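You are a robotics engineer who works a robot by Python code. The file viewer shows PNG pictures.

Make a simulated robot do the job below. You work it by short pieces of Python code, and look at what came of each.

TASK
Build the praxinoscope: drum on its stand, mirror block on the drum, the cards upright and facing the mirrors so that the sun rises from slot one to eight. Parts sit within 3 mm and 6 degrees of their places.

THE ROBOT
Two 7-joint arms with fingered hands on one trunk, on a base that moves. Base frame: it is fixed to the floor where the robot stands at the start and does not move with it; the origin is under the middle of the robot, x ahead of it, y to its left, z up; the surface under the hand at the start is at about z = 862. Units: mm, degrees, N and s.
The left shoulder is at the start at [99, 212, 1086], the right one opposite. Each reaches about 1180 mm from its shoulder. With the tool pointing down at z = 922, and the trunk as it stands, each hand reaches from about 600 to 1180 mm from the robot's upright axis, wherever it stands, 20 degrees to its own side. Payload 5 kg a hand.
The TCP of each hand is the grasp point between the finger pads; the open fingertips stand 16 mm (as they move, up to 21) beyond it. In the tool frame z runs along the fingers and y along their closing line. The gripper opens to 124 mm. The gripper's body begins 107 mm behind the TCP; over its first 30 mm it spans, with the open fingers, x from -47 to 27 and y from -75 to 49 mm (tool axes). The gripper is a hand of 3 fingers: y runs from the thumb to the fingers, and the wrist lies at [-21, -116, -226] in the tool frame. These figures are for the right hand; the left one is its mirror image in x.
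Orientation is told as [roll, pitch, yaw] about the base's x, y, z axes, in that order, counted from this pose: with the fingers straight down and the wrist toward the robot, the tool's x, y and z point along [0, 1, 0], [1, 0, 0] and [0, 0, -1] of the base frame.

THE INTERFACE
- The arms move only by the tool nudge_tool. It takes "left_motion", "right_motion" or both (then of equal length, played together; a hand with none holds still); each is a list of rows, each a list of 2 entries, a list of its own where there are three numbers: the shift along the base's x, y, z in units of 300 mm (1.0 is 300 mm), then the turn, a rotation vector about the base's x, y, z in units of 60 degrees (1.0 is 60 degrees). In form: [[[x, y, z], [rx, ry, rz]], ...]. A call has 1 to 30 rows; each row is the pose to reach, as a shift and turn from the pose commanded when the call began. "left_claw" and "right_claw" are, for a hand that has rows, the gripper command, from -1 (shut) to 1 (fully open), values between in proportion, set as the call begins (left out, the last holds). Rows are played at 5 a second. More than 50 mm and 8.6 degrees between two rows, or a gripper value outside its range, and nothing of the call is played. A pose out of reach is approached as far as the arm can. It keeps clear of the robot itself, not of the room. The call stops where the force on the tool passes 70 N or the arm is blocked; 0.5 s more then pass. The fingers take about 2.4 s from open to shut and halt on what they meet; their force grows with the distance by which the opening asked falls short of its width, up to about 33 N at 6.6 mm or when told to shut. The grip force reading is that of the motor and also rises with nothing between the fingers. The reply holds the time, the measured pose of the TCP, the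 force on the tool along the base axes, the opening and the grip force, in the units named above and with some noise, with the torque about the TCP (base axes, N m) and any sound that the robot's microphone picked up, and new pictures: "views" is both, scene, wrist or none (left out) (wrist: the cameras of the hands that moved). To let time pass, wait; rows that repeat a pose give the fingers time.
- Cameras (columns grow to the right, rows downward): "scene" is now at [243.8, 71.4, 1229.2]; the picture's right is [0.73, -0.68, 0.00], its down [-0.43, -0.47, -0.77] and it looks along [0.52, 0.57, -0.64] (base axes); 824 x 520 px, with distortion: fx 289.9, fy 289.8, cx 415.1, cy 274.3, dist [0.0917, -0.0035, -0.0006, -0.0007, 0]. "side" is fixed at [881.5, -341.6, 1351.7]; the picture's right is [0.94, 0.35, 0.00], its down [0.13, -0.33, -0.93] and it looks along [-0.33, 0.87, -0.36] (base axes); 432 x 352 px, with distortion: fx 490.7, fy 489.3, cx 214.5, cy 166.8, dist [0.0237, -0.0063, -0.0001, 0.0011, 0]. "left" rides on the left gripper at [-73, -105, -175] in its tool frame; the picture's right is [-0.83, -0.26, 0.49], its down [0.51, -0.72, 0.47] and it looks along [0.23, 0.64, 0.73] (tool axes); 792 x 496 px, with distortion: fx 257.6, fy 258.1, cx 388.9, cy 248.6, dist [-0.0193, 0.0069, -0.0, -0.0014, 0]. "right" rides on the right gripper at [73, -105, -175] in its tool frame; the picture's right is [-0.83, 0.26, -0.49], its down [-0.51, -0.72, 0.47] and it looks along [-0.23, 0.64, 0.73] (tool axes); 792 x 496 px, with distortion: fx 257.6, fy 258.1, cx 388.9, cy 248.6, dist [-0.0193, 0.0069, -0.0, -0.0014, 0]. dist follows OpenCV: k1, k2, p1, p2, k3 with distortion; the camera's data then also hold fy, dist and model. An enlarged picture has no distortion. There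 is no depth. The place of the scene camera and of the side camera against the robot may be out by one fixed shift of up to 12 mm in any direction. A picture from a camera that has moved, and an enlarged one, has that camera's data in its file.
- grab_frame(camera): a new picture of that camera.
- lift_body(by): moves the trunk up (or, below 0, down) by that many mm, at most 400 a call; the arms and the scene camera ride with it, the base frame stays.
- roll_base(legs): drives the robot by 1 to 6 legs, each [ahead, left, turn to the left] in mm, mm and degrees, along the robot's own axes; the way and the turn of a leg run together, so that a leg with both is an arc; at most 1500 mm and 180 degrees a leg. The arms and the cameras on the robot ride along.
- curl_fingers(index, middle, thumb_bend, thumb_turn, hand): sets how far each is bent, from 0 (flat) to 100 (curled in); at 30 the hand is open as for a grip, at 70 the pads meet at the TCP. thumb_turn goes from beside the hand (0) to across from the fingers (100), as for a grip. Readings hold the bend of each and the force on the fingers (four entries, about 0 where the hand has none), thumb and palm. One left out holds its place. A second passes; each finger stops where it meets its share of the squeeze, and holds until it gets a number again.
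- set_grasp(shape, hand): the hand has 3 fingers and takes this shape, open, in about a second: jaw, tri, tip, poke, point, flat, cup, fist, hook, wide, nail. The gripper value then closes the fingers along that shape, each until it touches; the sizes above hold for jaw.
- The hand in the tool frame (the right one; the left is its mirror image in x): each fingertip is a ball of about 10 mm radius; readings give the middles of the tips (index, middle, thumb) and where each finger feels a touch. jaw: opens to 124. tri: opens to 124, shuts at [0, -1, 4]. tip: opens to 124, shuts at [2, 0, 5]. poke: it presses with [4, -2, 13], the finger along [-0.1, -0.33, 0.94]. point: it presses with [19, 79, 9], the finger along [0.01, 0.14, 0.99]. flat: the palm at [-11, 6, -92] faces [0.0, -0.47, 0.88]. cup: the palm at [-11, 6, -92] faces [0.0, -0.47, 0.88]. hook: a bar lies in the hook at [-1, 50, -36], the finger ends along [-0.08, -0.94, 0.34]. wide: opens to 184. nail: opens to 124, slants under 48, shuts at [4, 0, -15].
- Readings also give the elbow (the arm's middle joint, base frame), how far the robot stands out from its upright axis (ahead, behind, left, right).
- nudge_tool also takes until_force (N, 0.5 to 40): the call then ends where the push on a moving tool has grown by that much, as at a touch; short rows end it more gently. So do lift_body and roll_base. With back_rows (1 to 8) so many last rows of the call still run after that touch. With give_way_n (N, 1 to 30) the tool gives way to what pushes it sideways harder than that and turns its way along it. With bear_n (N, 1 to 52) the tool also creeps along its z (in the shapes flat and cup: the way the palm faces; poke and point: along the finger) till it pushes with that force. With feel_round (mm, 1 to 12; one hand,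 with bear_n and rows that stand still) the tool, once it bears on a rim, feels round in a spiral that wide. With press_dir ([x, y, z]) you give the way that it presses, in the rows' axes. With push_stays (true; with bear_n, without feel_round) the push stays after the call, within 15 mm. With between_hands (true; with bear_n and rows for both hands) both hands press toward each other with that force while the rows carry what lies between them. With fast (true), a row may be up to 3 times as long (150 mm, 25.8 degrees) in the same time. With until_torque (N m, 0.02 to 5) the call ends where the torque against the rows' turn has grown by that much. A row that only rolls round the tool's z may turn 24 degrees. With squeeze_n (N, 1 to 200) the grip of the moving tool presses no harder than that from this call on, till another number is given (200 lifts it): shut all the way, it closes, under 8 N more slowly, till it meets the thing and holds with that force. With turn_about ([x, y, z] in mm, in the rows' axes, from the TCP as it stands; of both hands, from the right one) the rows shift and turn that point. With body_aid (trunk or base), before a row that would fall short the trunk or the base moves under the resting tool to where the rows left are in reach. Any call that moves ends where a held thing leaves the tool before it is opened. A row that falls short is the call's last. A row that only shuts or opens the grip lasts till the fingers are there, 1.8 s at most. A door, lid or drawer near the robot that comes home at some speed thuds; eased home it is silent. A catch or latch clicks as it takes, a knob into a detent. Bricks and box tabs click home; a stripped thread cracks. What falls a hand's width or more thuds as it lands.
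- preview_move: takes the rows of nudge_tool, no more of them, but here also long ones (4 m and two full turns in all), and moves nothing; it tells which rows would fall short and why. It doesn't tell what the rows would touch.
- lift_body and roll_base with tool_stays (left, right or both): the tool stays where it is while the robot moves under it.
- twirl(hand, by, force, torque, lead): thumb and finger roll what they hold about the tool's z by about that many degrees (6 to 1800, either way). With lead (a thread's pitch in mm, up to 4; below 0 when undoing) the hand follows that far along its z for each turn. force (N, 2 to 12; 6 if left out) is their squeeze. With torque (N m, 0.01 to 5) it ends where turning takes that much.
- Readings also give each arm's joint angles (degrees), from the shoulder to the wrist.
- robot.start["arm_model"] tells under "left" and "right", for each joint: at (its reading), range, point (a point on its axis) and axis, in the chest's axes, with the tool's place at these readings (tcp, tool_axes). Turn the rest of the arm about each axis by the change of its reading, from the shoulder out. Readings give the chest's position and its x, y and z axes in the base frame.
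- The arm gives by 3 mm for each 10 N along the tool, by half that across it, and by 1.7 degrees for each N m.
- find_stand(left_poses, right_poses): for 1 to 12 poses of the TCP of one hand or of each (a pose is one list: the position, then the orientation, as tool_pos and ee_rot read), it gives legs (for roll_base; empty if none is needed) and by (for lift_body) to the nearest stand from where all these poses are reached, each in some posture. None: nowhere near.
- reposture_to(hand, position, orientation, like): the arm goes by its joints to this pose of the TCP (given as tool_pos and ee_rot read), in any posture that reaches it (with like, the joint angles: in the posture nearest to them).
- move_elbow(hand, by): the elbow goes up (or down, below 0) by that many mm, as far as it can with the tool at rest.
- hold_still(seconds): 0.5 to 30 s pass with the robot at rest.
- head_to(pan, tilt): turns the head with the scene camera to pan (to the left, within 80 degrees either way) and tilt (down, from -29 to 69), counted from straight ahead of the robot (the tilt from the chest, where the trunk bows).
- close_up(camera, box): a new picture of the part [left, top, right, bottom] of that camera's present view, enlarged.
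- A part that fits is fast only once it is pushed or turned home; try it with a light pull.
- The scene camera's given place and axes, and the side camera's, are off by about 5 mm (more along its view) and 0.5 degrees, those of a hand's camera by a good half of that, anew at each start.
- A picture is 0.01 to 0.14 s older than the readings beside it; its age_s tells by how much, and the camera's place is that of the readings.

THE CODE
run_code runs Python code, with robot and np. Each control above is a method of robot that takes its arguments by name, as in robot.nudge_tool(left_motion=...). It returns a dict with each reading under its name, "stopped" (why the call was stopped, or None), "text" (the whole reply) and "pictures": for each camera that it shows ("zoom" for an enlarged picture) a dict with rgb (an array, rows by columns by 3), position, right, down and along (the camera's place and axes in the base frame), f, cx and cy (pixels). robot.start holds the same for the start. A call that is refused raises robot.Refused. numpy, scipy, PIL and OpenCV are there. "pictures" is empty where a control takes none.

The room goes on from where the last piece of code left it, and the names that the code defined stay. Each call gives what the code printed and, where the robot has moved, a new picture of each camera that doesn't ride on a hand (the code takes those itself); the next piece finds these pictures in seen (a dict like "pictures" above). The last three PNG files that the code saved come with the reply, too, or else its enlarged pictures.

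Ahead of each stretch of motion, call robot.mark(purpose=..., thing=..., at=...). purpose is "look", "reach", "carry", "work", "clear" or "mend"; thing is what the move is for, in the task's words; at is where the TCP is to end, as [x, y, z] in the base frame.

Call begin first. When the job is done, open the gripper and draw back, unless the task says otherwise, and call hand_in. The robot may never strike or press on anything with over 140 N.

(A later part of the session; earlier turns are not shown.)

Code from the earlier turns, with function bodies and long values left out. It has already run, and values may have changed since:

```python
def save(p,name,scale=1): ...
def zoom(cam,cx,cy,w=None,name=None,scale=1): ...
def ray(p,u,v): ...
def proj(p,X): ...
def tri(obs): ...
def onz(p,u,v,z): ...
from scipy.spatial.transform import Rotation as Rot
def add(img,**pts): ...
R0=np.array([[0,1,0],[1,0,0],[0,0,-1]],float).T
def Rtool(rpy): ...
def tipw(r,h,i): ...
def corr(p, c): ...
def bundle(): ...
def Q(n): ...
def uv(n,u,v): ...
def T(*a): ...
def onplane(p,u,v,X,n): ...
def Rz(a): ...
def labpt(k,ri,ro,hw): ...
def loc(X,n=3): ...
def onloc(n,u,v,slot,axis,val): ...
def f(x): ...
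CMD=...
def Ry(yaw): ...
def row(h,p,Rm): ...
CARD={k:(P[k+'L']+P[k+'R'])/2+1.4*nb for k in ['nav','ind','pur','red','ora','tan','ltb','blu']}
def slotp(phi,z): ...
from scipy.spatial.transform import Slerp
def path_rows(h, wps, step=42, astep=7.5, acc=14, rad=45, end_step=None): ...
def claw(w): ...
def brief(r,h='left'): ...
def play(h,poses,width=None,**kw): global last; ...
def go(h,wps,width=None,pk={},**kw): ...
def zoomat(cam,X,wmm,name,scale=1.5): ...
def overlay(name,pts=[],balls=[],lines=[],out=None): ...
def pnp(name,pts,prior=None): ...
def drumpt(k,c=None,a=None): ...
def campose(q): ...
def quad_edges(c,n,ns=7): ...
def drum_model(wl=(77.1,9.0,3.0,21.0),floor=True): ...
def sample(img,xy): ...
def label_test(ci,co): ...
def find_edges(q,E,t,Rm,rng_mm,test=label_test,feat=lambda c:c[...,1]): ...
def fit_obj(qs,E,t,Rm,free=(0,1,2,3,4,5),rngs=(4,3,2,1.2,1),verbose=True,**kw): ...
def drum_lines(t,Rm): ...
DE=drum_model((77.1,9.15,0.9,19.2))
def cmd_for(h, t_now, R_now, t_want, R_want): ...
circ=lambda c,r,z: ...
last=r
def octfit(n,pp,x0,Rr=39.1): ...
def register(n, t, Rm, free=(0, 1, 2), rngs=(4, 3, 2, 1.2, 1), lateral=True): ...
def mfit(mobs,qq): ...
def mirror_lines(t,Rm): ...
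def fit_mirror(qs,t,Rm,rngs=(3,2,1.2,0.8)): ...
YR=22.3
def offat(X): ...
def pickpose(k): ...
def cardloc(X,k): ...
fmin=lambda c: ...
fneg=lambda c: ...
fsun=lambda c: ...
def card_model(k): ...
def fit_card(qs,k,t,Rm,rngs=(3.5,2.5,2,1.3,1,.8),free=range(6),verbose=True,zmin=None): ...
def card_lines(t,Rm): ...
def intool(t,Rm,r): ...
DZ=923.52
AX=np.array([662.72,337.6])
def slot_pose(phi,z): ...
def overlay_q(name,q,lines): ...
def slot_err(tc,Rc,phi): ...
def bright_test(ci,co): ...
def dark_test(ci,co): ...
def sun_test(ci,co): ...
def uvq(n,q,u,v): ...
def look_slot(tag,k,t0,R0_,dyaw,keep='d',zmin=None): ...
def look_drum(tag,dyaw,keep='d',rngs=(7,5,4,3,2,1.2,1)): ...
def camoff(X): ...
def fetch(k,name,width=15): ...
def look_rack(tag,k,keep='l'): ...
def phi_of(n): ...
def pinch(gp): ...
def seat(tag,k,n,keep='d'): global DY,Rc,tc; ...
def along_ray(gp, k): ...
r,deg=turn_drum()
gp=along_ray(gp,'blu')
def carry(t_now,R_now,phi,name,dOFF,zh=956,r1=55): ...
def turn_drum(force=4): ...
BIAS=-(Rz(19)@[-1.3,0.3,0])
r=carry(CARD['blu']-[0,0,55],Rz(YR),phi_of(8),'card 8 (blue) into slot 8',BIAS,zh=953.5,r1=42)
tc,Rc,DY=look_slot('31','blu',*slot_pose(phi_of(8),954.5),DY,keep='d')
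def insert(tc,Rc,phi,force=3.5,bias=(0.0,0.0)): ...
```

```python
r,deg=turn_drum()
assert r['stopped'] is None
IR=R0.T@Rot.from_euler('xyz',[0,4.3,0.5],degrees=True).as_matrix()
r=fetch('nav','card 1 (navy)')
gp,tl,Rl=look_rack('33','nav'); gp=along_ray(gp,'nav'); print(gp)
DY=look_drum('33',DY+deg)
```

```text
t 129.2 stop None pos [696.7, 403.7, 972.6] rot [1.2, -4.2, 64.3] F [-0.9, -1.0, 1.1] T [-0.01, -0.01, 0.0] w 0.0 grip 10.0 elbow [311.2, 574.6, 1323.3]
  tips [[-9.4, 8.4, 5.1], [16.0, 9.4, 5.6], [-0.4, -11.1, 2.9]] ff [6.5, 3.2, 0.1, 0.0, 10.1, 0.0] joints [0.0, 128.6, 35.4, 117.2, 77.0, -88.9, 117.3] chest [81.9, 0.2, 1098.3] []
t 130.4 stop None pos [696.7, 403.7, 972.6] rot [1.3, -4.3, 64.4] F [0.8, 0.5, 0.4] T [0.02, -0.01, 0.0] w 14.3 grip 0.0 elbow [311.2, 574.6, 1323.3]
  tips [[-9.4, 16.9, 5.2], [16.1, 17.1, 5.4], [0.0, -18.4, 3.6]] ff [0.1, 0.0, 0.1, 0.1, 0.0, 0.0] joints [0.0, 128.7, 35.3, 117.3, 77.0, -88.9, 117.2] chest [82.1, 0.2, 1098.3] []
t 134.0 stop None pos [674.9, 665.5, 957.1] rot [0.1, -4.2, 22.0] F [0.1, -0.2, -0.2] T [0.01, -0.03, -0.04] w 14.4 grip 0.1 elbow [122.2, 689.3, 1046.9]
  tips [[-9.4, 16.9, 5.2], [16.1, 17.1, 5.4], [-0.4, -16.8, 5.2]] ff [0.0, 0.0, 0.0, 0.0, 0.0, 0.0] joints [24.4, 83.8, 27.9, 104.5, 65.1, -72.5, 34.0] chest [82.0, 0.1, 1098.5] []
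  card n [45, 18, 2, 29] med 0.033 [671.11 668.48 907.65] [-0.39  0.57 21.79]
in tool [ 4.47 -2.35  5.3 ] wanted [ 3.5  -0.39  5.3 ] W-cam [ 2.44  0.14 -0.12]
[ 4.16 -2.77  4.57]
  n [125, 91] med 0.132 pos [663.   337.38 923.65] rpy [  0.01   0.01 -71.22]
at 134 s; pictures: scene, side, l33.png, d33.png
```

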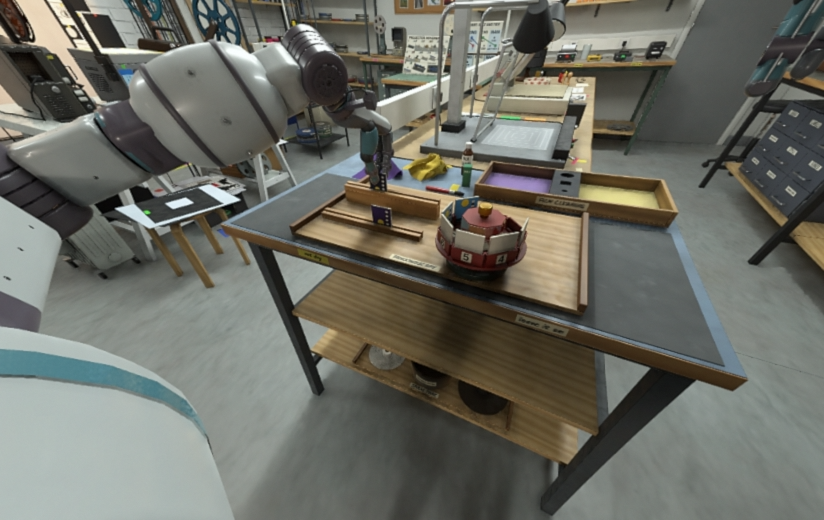

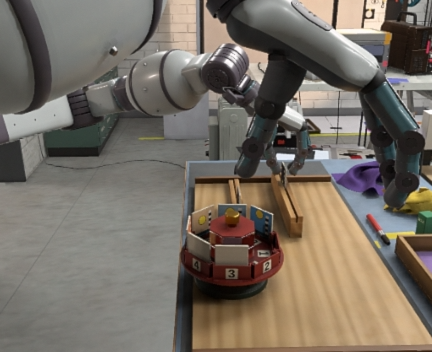

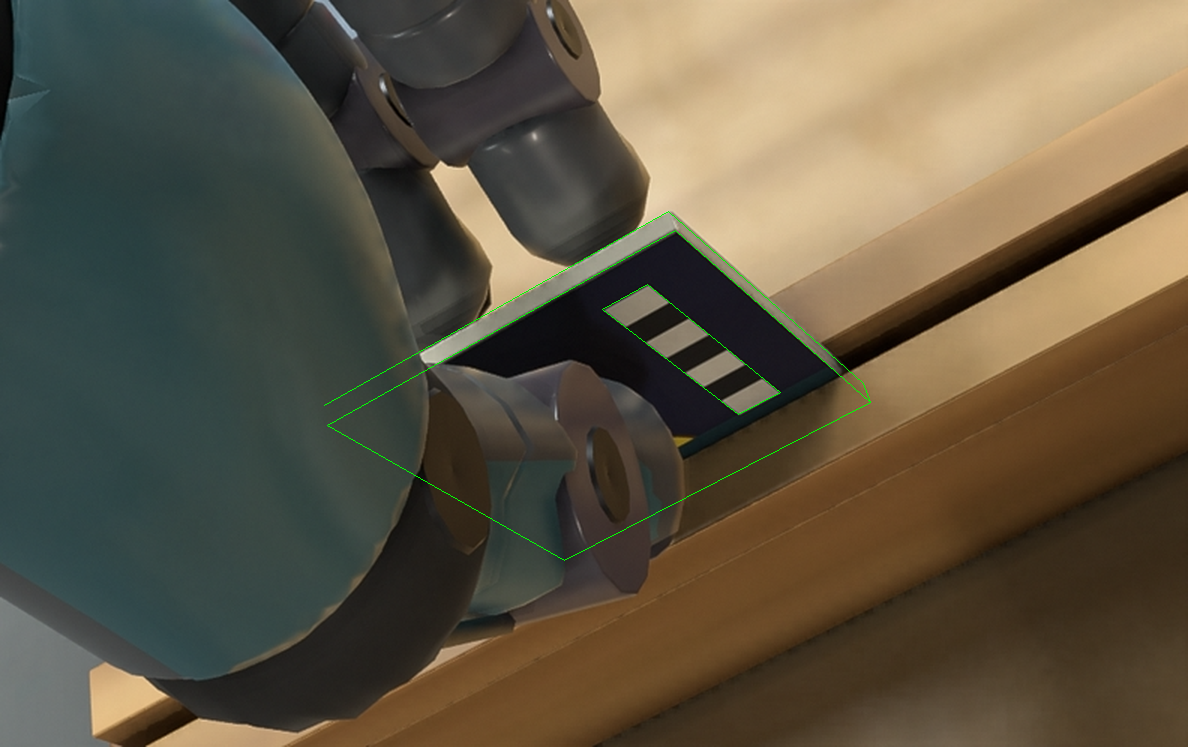

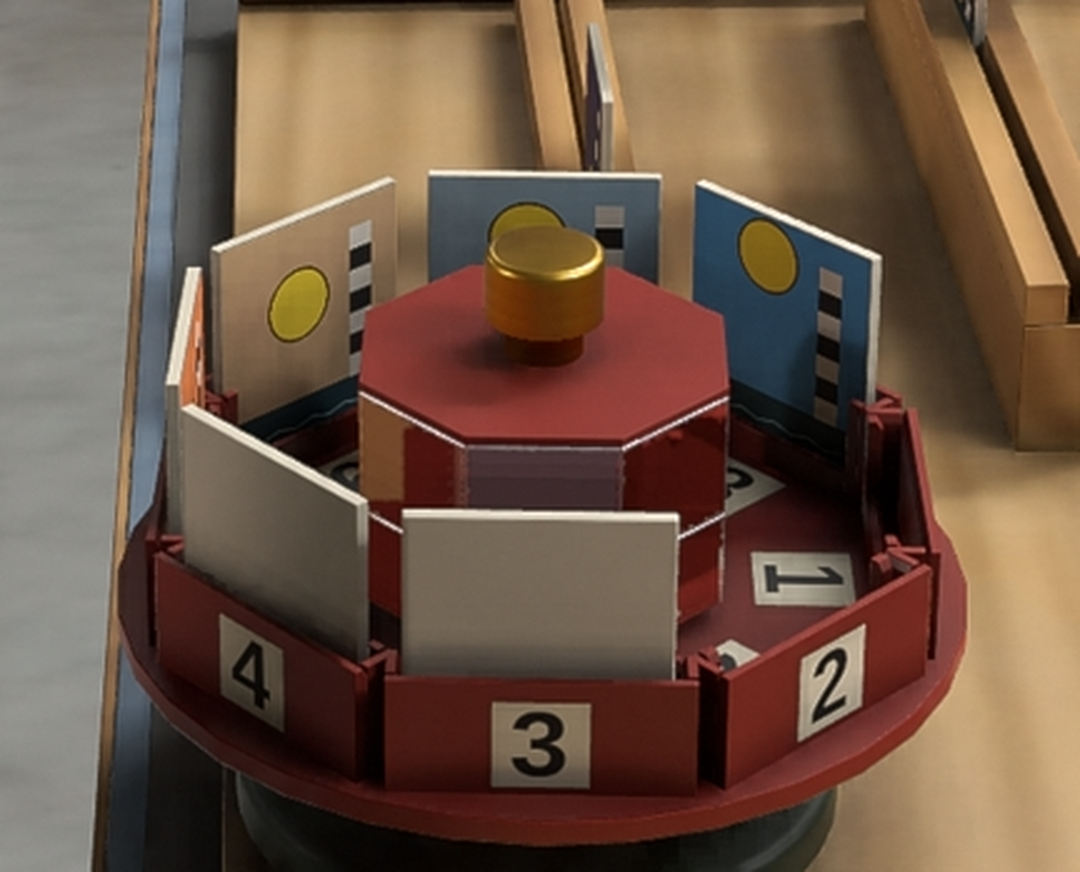

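```python
gp[1]=-2.2
r=pinch(gp)
BIAS=-(Rz(19)@[-1.0,0.3,0])
r=carry(CARD['nav']-[0,0,55],Rz(YR),phi_of(1),'card 1 (navy) into slot 1',BIAS,zh=953.5)
tc,Rc,DY=look_slot('34','nav',*slot_pose(phi_of(1),954.5),DY,keep='dl'); e,a=slot_err(tc,Rc,phi_of(1))
```

```text
t 135.2 stop None pos [671.2, 665.5, 958.6] rot [0.1, -4.2, 22.0] F [0.2, 0.1, 0.1] T [0.02, -0.04, 0.02] w 2.4 grip 9.8 elbow [122.7, 690.1, 1043.0]
  tips [[-8.4, 8.2, 4.3], [14.9, 8.3, 4.2], [0.4, -10.7, 3.3]] ff [5.3, 2.6, 0.0, 0.0, 7.8, 0.0] joints [24.5, 83.4, 28.3, 104.8, 64.9, -73.0, 33.9] chest [82.0, 0.2, 1098.5] []
t 139.2 stop None pos [730.7, 358.9, 1003.8] rot [-0.1, -4.3, 18.2] F [-0.1, -0.6, -0.5] T [-0.01, 0.02, 0.02] w 1.9 grip 9.7 elbow [259.5, 610.3, 1296.5]
  tips [[-8.4, 8.2, 4.3], [15.1, 8.9, 4.4], [0.4, -10.7, 3.3]] ff [5.3, 2.6, 0.0, 0.1, 7.8, 0.1] joints [5.6, 121.0, 34.6, 118.7, 72.6, -62.0, 76.1] chest [81.9, 0.3, 1098.8] []
  n [119, 42] med 0.084 pos [662.87 338.19 923.39] rpy [ -0.13   0.17 -71.36]
  n [118] med 0.178 pos [664.25 333.6  926.24] rpy [  0.     0.   -71.36]
  n [42] med 0.107 pos [655.98 332.32 929.69] rpy [  0.     0.   -71.36]
  n [60] med 0.059 pos [661.48 340.18 925.46] rpy [  0.    0.  -71.1]
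  card n [39, 18, 2, 25] med 0.025 [730.96 359.26 955.25] [-0.35 -0.93 17.49]
  card n [0, 0, 0, 73, 43, 21, 11, 13] med 0.065 [731.   360.44 954.41] [-0.12 -1.05 18.19]
  card n [0, 0, 0, 73, 43, 21, 11, 13, 37, 18, 2, 21] med 0.107 [730.97 360.39 954.45] [-0.03 -0.98 18.28]
bottom edge: radial, along, height [-0.04 -0.02 30.93]  roll, lean, yaw [-0.03 -0.98 -0.36]
at 139 s; pictures: scene, side, d34.png, l34.png
```

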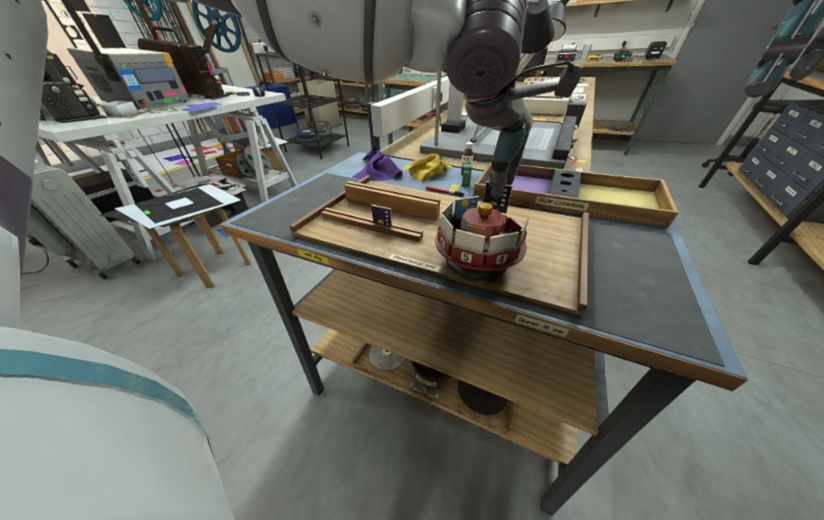

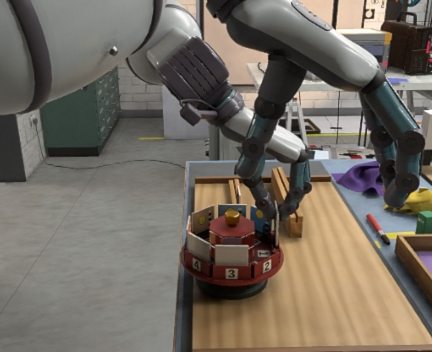

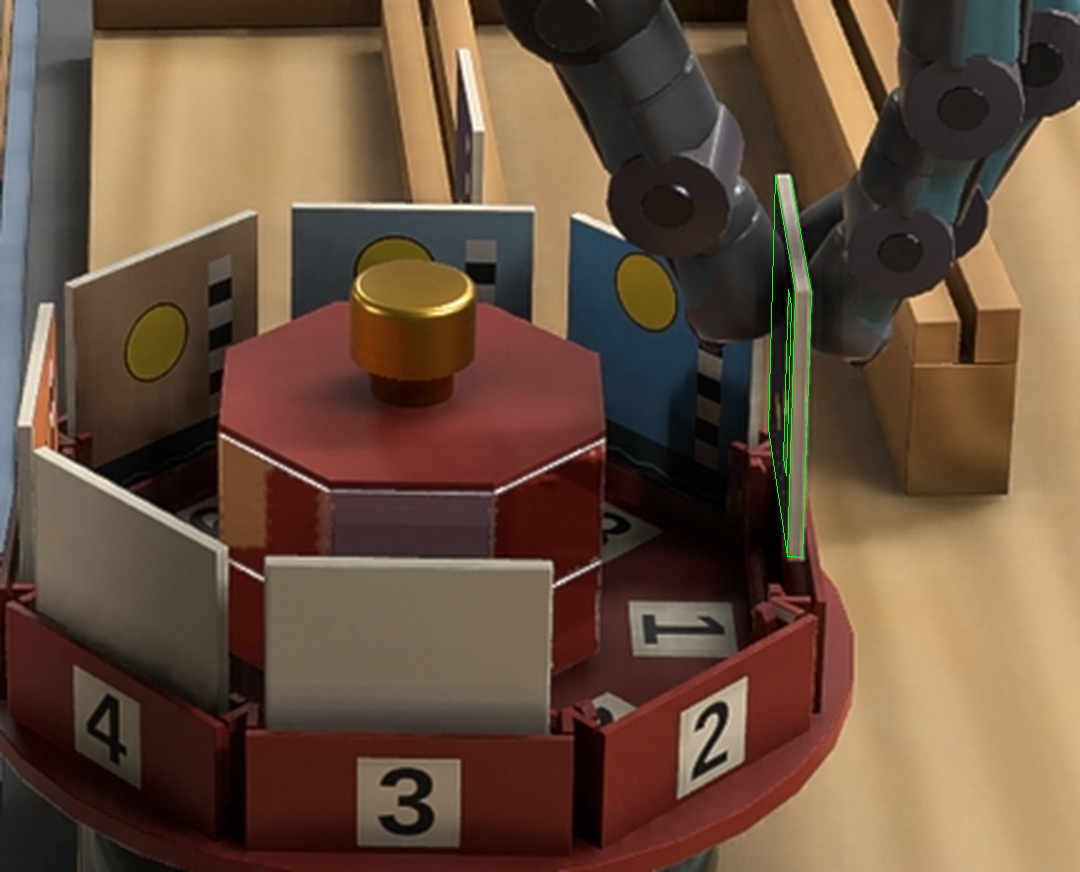

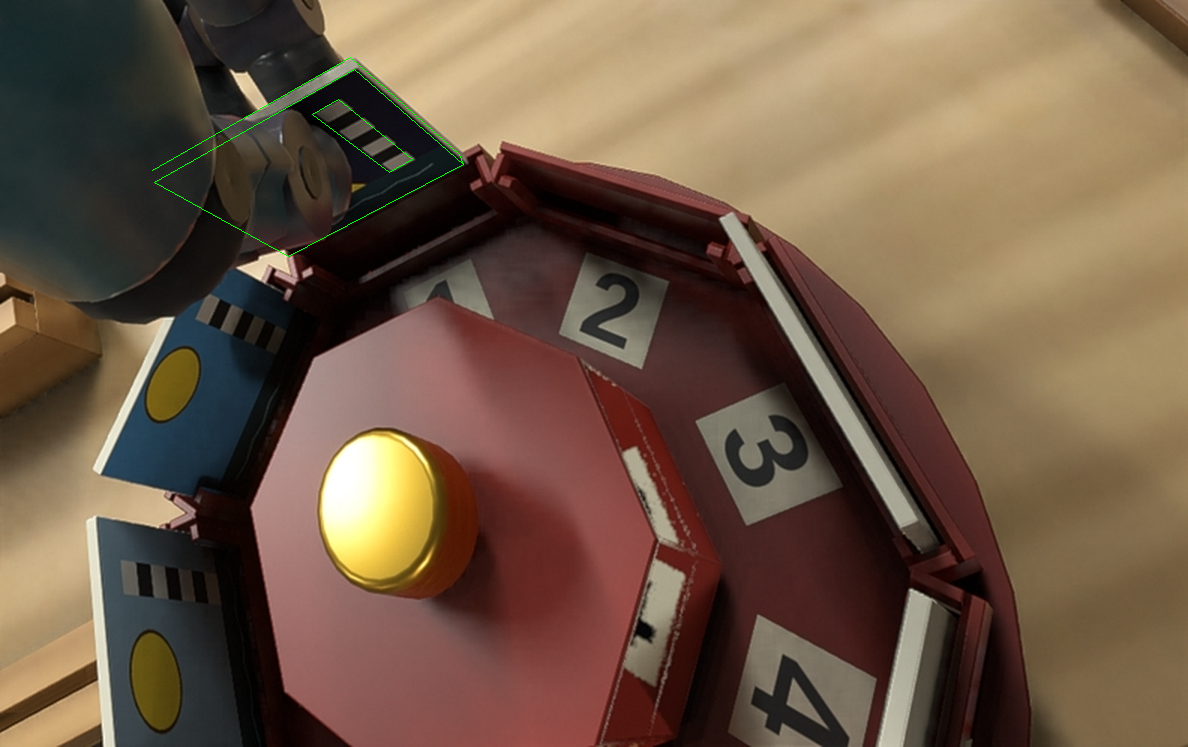

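```python
insert.__defaults__=(3.5,(0.1,0.2))
e,a=seat('35','nav',1)
```

```text
t 142.1 stop None pos [730.6, 359.8, 973.7] rot [0.1, -3.6, 18.7] F [0.5, -0.3, 0.0] T [0.01, -0.01, -0.01] w 1.9 grip 10.6 elbow [268.1, 614.0, 1292.3]
  tips [[-8.4, 8.2, 4.3], [15.1, 8.9, 4.4], [0.4, -10.7, 3.3]] ff [5.3, 2.6, 0.0, 0.1, 7.9, 0.0] joints [3.3, 121.1, 33.5, 119.2, 70.1, -60.8, 78.5] chest [82.0, 0.2, 1098.8] []
  n [102, 40] med 0.092 pos [662.92 338.01 923.42] rpy [ -0.07   0.13 -71.35]
  n [101] med 0.132 pos [665.06 331.47 927.78] rpy [  0.     0.   -71.35]
  n [40] med 0.095 pos [656.63 332.67 929.13] rpy [  0.     0.   -71.35]
  n [55] med 0.065 pos [660.64 340.42 924.56] rpy [  0.    0.  -71.1]
  card n [0, 0, 0, 60, 13, 13, 0, 15, 15, 16, 0, 20] med 0.104 [731.21 361.61 924.04] [ 0.06 -0.56 18.72]
bottom edge: radial, along, height [0.58 0.85 0.52]  roll, lean, yaw [ 0.06 -0.56  0.07]
at 142 s; pictures: scene, side, d35.png
```

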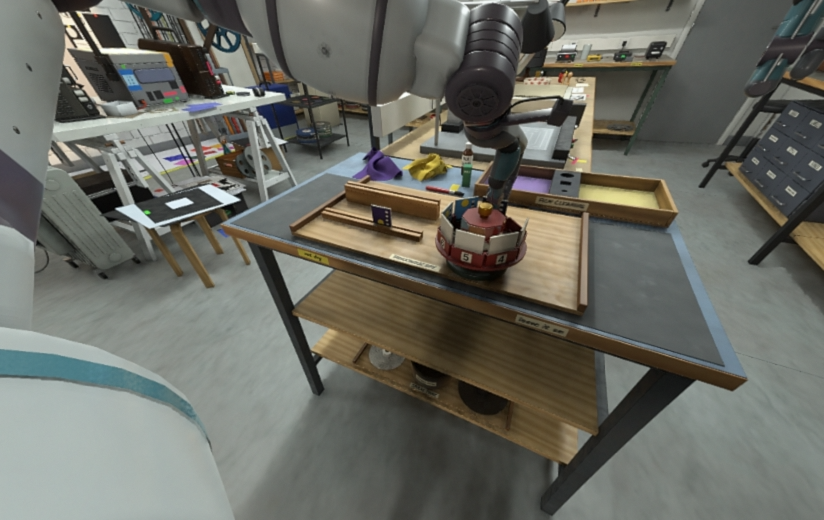

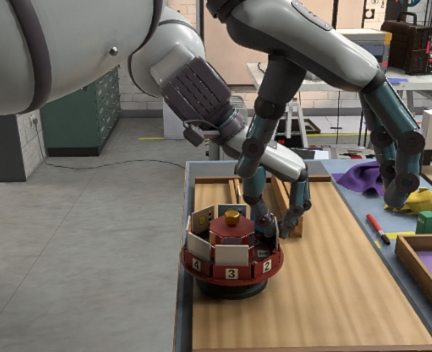

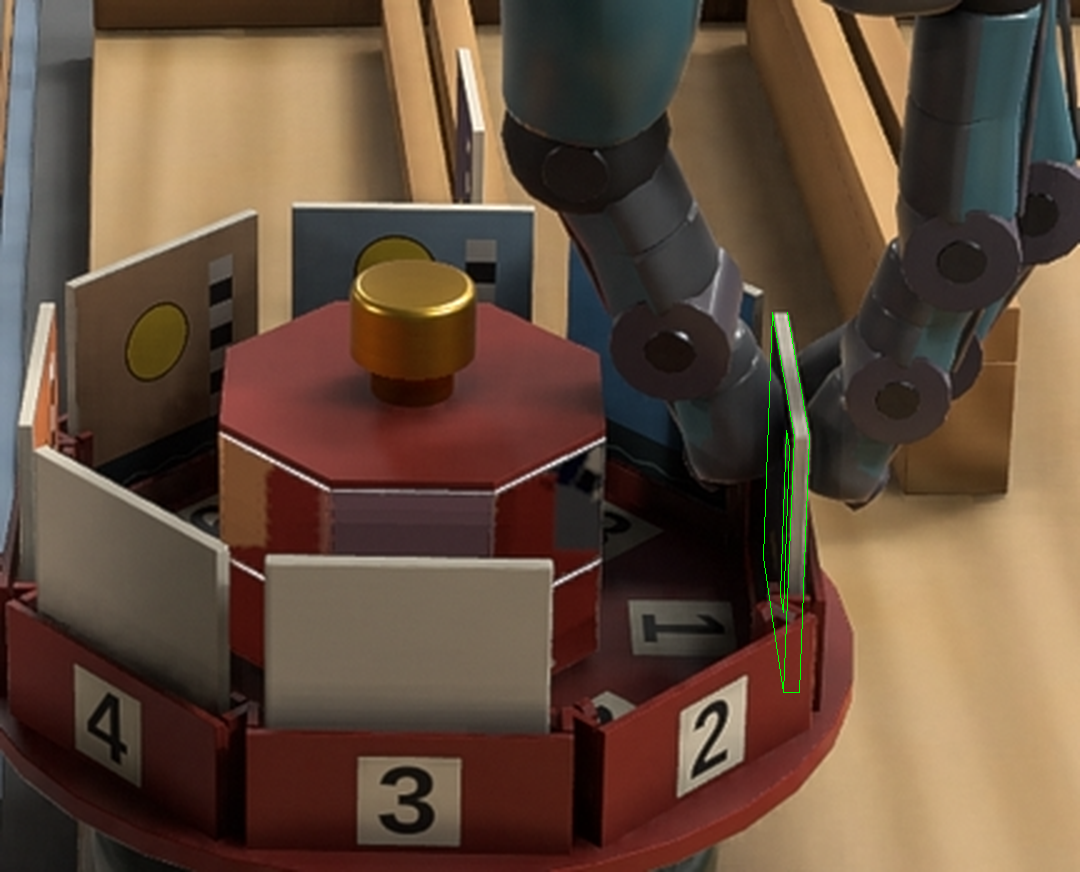

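```python
r,deg=turn_drum()
assert r['stopped'] is None
r=fetch('ind','card 2 (indigo)')
gp,tl,Rl=look_rack('36','ind'); gp=along_ray(gp,'ind'); print(gp)
DY=look_drum('36',DY+deg)
```

```text
t 145.3 stop None pos [694.4, 404.7, 972.6] rot [-0.3, -3.3, 64.4] F [0.8, -0.8, 0.9] T [0.0, 0.01, 0.0] w 0.1 grip 9.9 elbow [301.7, 573.7, 1333.3]
  tips [[-8.4, 8.2, 4.3], [16.0, 9.5, 5.9], [0.4, -10.7, 3.3]] ff [5.5, 2.6, 0.1, 0.1, 7.8, 0.0] joints [2.4, 128.9, 32.7, 117.7, 78.0, -86.1, 117.8] chest [82.1, 0.3, 1098.1] []
t 146.6 stop None pos [694.5, 404.5, 972.5] rot [-0.1, -3.2, 64.3] F [0.3, 0.3, 0.8] T [0.02, 0.03, 0.01] w 15.3 grip 0.1 elbow [301.6, 571.8, 1331.3]
  tips [[-7.9, 16.9, 5.4], [15.0, 17.9, 5.0], [-0.8, -18.8, 2.8]] ff [0.0, 0.0, 0.0, 0.1, 0.0, 0.0] joints [2.3, 129.0, 32.7, 117.7, 78.0, -86.1, 117.7] chest [82.1, 0.2, 1098.1] []
t 149.8 stop None pos [600.9, 564.2, 928.5] rot [0.0, -4.4, 21.9] F [0.1, -0.5, 0.3] T [0.0, 0.0, 0.02] w 15.3 grip 0.0 elbow [105.6, 668.7, 936.5]
  tips [[-7.9, 16.9, 5.4], [15.0, 17.9, 5.0], [-0.8, -18.8, 2.8]] ff [0.1, 0.0, 0.0, 0.0, 0.1, 0.1] joints [26.2, 69.7, 32.3, 124.0, 55.4, -87.9, 39.7] chest [82.1, 0.2, 1098.4] []
  card n [44, 18, 3, 28] med 0.038 [600.57 568.31 878.07] [-0.4   0.53 21.83]
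in tool [4.24 1.14 6.54] wanted [ 3.5  -0.39  5.3 ] W-cam [ 0.75 -1.58 -0.54]
[4.   0.81 5.97]
  n [85, 82] med 0.149 pos [662.38 337.61 923.81] rpy [  0.1    0.38 -25.13]
at 150 s; pictures: scene, side, l36.png, d36.png
```

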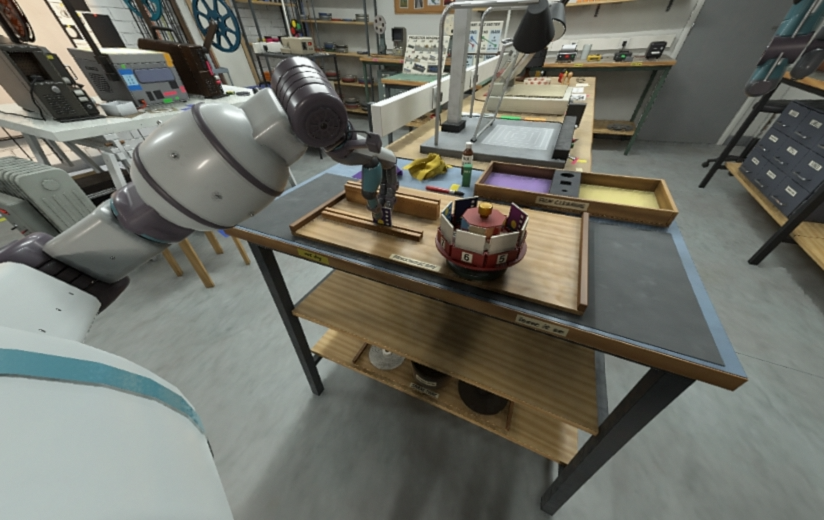

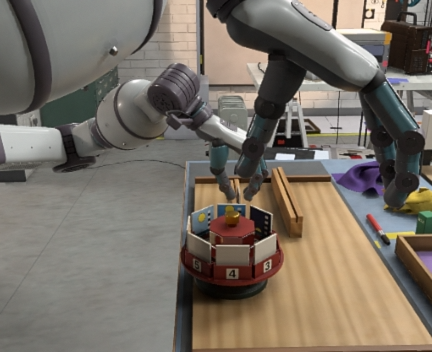

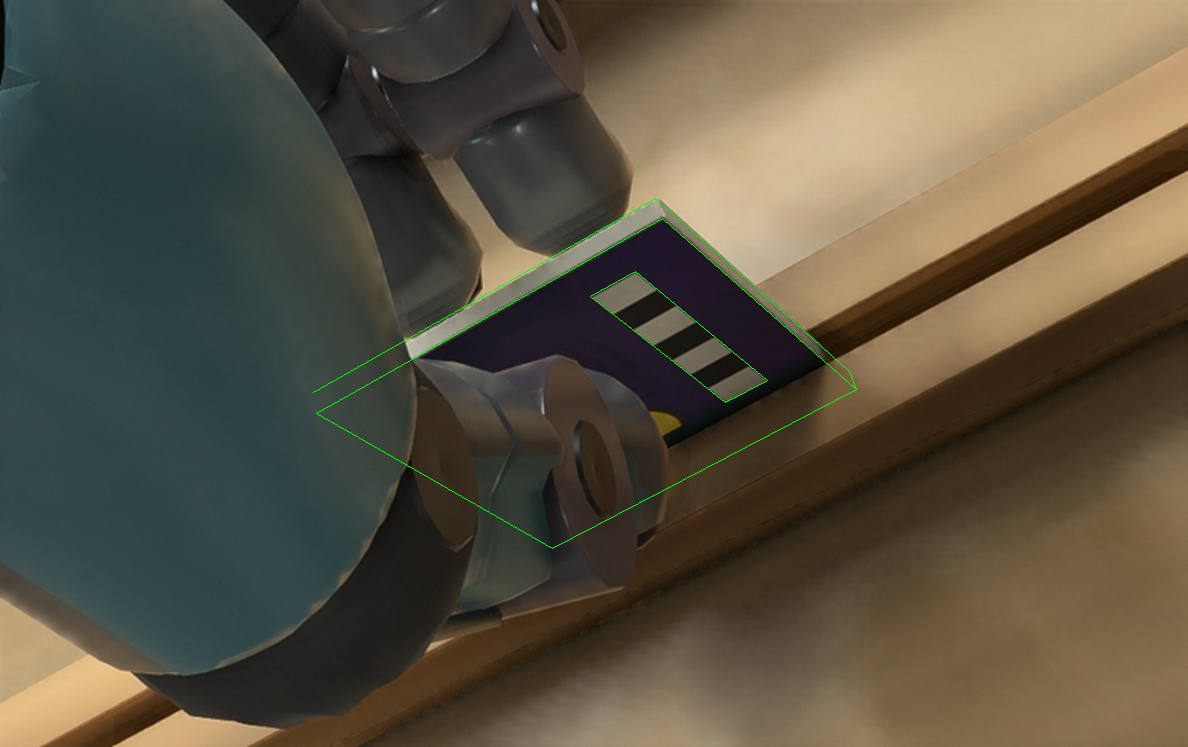

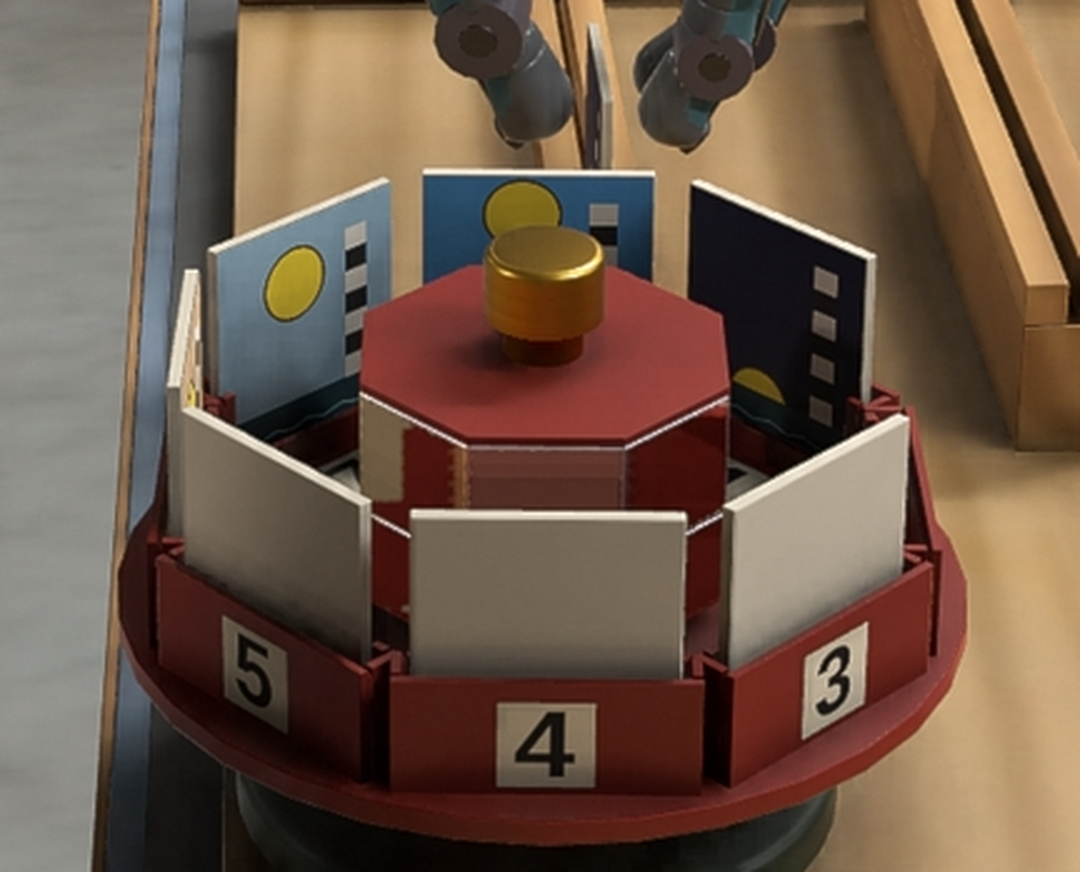

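```python
gp[1]=0.55
r=pinch(gp)
BIAS=-(Rz(19)@[-1.0,0.3,0])
r=carry(CARD['ind']-[0,0,55],Rz(YR),phi_of(2),'card 2 (indigo) into slot 2',BIAS,zh=953.5)
tc,Rc,DY=look_slot('37','ind',*slot_pose(phi_of(2),954.5),DY,keep='dsl'); e,a=slot_err(tc,Rc,phi_of(2))
for c in 'dsl': overlay_q(c+'37',QS[c],card_lines(tc,Rc)+drum_lines(np.r_[AX,DZ],Rz(DY))[:-1])
```

```text
t 150.9 stop None pos [600.9, 564.3, 928.5] rot [0.0, -4.4, 21.9] F [-0.5, -0.6, 0.2] T [0.0, 0.02, 0.03] w 0.8 grip 10.2 elbow [105.6, 668.7, 936.5]
  tips [[-9.7, 7.3, 5.5], [14.5, 8.8, 4.8], [0.3, -10.6, 2.5]] ff [4.0, 1.5, 0.0, 0.0, 5.6, 0.0] joints [26.2, 69.7, 32.3, 124.0, 55.4, -87.9, 39.7] chest [82.1, 0.3, 1098.3] []
t 154.8 stop None pos [732.0, 362.2, 1004.4] rot [-0.1, -4.5, 19.4] F [0.1, 0.2, -0.2] T [0.01, 0.01, 0.0] w 0.0 grip 10.0 elbow [255.6, 608.2, 1311.3]
  tips [[-9.3, 6.2, 4.9], [15.6, 8.4, 5.0], [0.9, -11.9, 2.7]] ff [5.5, 2.7, 0.1, 0.0, 8.3, 0.0] joints [7.4, 122.4, 32.2, 118.5, 72.8, -61.2, 77.8] chest [82.6, 0.2, 1097.0] []
  n [96, 38] med 0.169 pos [664.16 338.44 923.03] rpy [  0.37  -0.68 -26.43]
  n [98] med 0.23 pos [666.   330.95 928.68] rpy [  0.     0.   -26.43]
  n [32] med 0.045 pos [653.08 329.25 931.72] rpy [  0.     0.   -26.43]
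  n [36] med 0.048 pos [661.82 339.7  924.93] rpy [  0.     0.   -25.43]
  card n [41, 18, 3, 24] med 0.029 [730.03 361.92 954.74] [ 0.47  1.09 17.  ]
  card n [0, 0, 0, 65, 42, 21, 14, 14] med 0.079 [728.96 364.83 954.6 ] [ 1.1   0.41 18.73]
  card n [0, 0, 0, 64, 42, 21, 14, 14, 15, 20, 0, 14] med 0.122 [729.03 364.81 954.6 ] [ 0.98  0.38 18.82]
bottom edge: radial, along, height [-0.47  4.88 31.08]  roll, lean, yaw [0.98 0.38 0.25]
at 155 s; pictures: scene, side, d37.png, s37.png, l37.png
```

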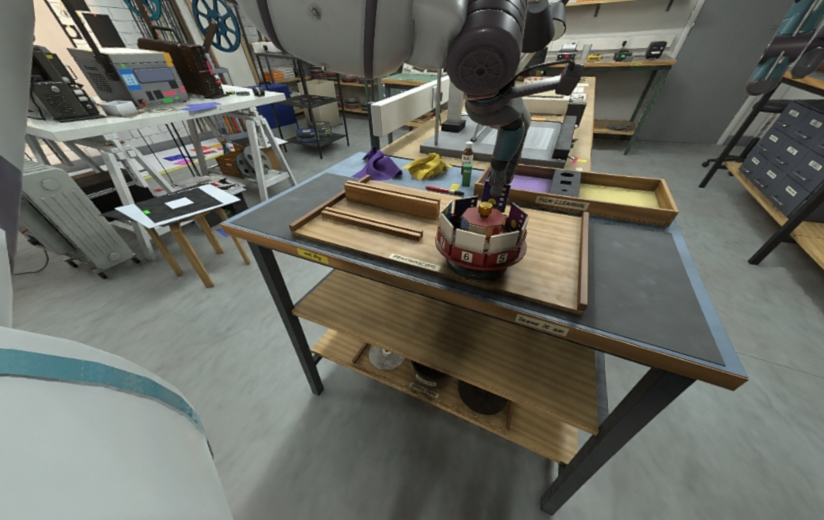

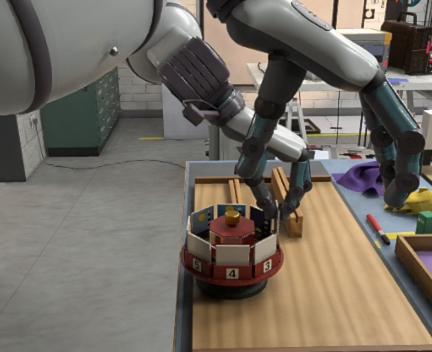

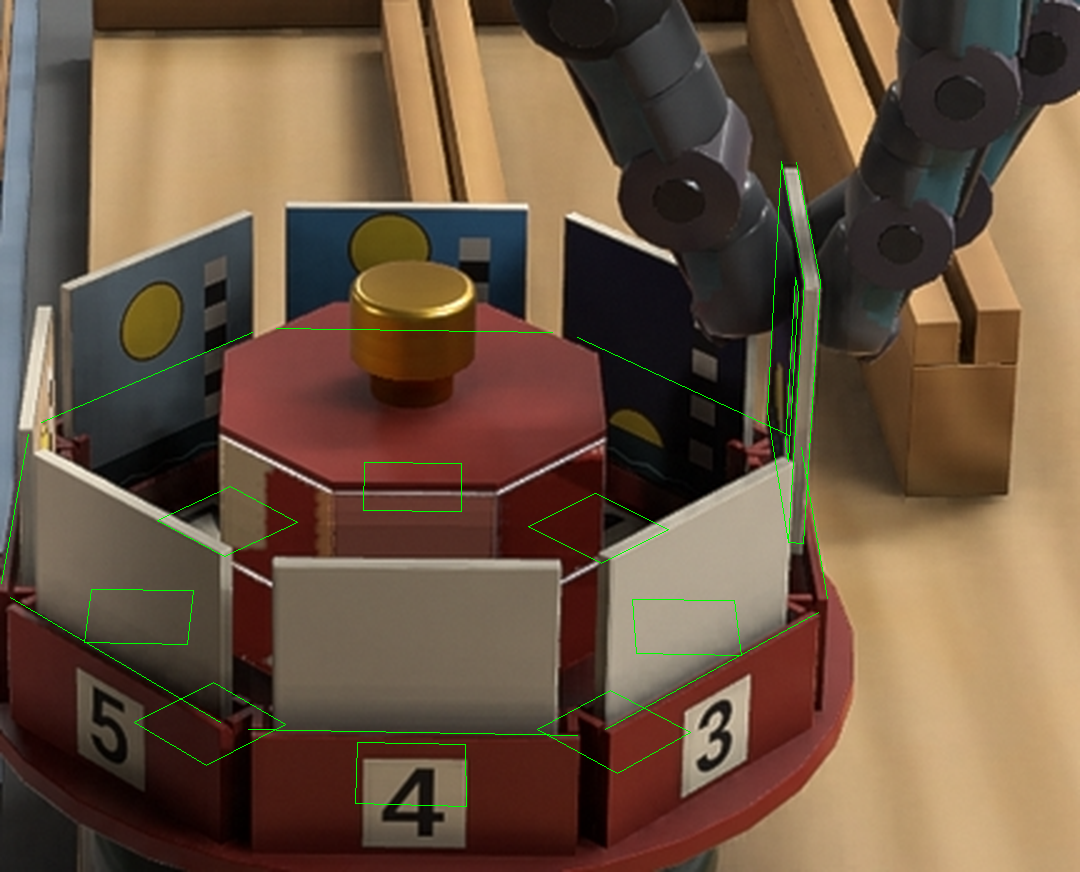

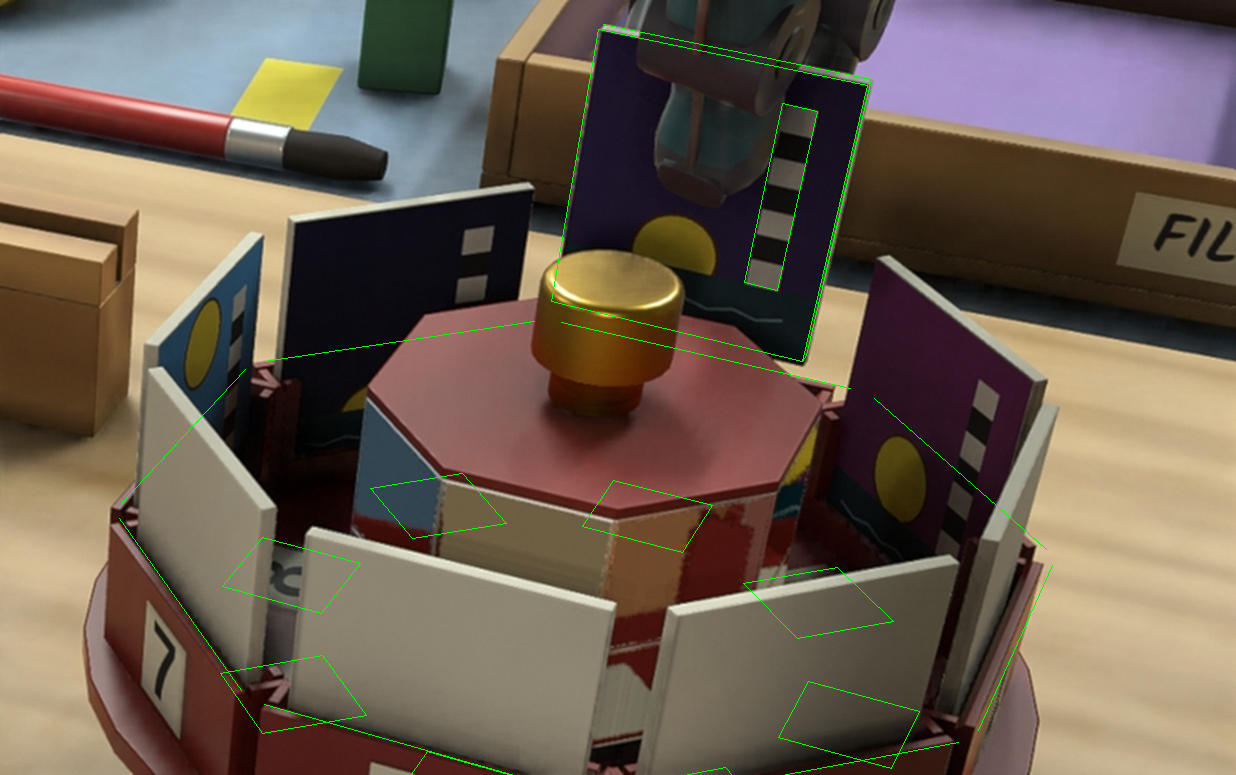

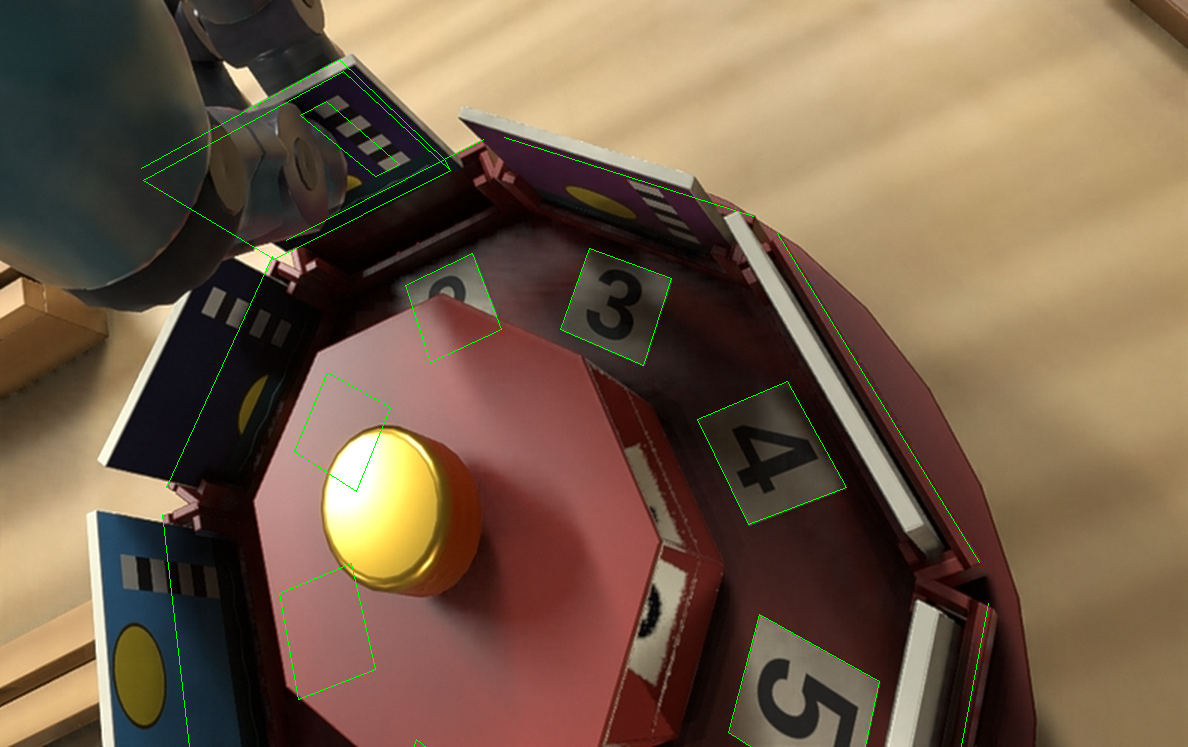

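```python
DE_all=DE; DE_wall=drum_model((77.1,9.15,0.9,19.2),floor=False)
def label_test2(ci,co):
    ri=(ci[:,1]+ci[:,2])/2/(ci[:,0]+1); ro=(co[:,1]+co[:,2])/2/(co[:,0]+1)
    return (ri>0.72)&(ri<1.08)&(ci[:,1]>40)&(ro<ri-0.1)&(ro<0.8)&(ci[:,1]>co[:,1]+15)
def measure_last(tag,k,t0,R0_,dy,zmin=None,rngs=(3,2.5,2,1.3,1,.8)):
    global DE
    td0=np.r_[AX,DZ]
    zoomat('side',np.r_[AX,958],215,'d'+tag,2.5); zoomat('scene',np.r_[AX,955],265,'s'+tag,1.5); zoomat('left',np.r_[AX+[30,-18],940],250,'l'+tag,1.5)
    td,Rd=fit_obj([Q('d'+tag),Q('s'+tag)],DE_wall,td0,Rz(dy),free=(0,1,2,5),rngs=(3,2,1.2,1)); a=Rot.from_matrix(Rd).as_euler('xyz',degrees=True)[2]
    qs={}
    for c in 'ds':
        q=dict(Q(c+tag)); q['position']=q['position']-(td-td0); qs[c]=q
    q=dict(Q('l'+tag)); t2,R2=fit_obj([q],DE_all,td0+[-1,2,1.3],Rz(a),free=(0,1,2,5),rngs=(3,2,1.2,1),test=label_test2)
    dR=Rz(a)@R2.T; q['position']=td0+dR@(q['position']-t2)
    for kk in('right','down','along'): q[kk]=dR@q[kk]
    qs['l']=q
    if zmin is None:
        fit_card([qs['l']],k,t0,R0_,rngs=rngs); fit_card([qs['d'],qs['s']],k,t0,R0_,rngs=rngs)
    tc,Rc=fit_card(list(qs.values()),k,t0,R0_,rngs=rngs,zmin=zmin)
    for c in 'dsl': overlay_q(c+tag,qs[c],card_lines(tc,Rc)+drum_lines(td0,Rz(a))[1:-1:2])
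    return tc+Rc@[0,.2,0],Rc,a
tc,Rc,DY=measure_last('38','ind',np.array([729.8,362.5,954.6]),Rz(18.5),-25.5); e,a=slot_err(tc,Rc,phi_of(2))
```

```text
n [70, 71] med 0.145 pos [662.83 337.65 923.45] rpy [  0.     0.   -25.41]
  n [59] med 0.051 pos [661.78 339.73 924.95] rpy [  0.     0.   -25.44]
  card n [41, 18, 3, 24] med 0.029 [729.64 363.15 954.66] [ 0.46  1.11 17.97]
  card n [0, 0, 0, 64, 40, 21, 14, 9] med 0.063 [730.05 363.05 954.67] [ 0.67  0.93 18.5 ]
  card n [0, 0, 0, 63, 41, 21, 14, 9, 42, 18, 3, 21] med 0.11 [729.55 362.92 954.72] [ 0.69  1.42 18.45]
bottom edge: radial, along, height [-0.54  1.64 31.2 ]  roll, lean, yaw [ 0.69  1.42 -1.14]
at 155 s; pictures: d38.png, s38.png, l38.png
```

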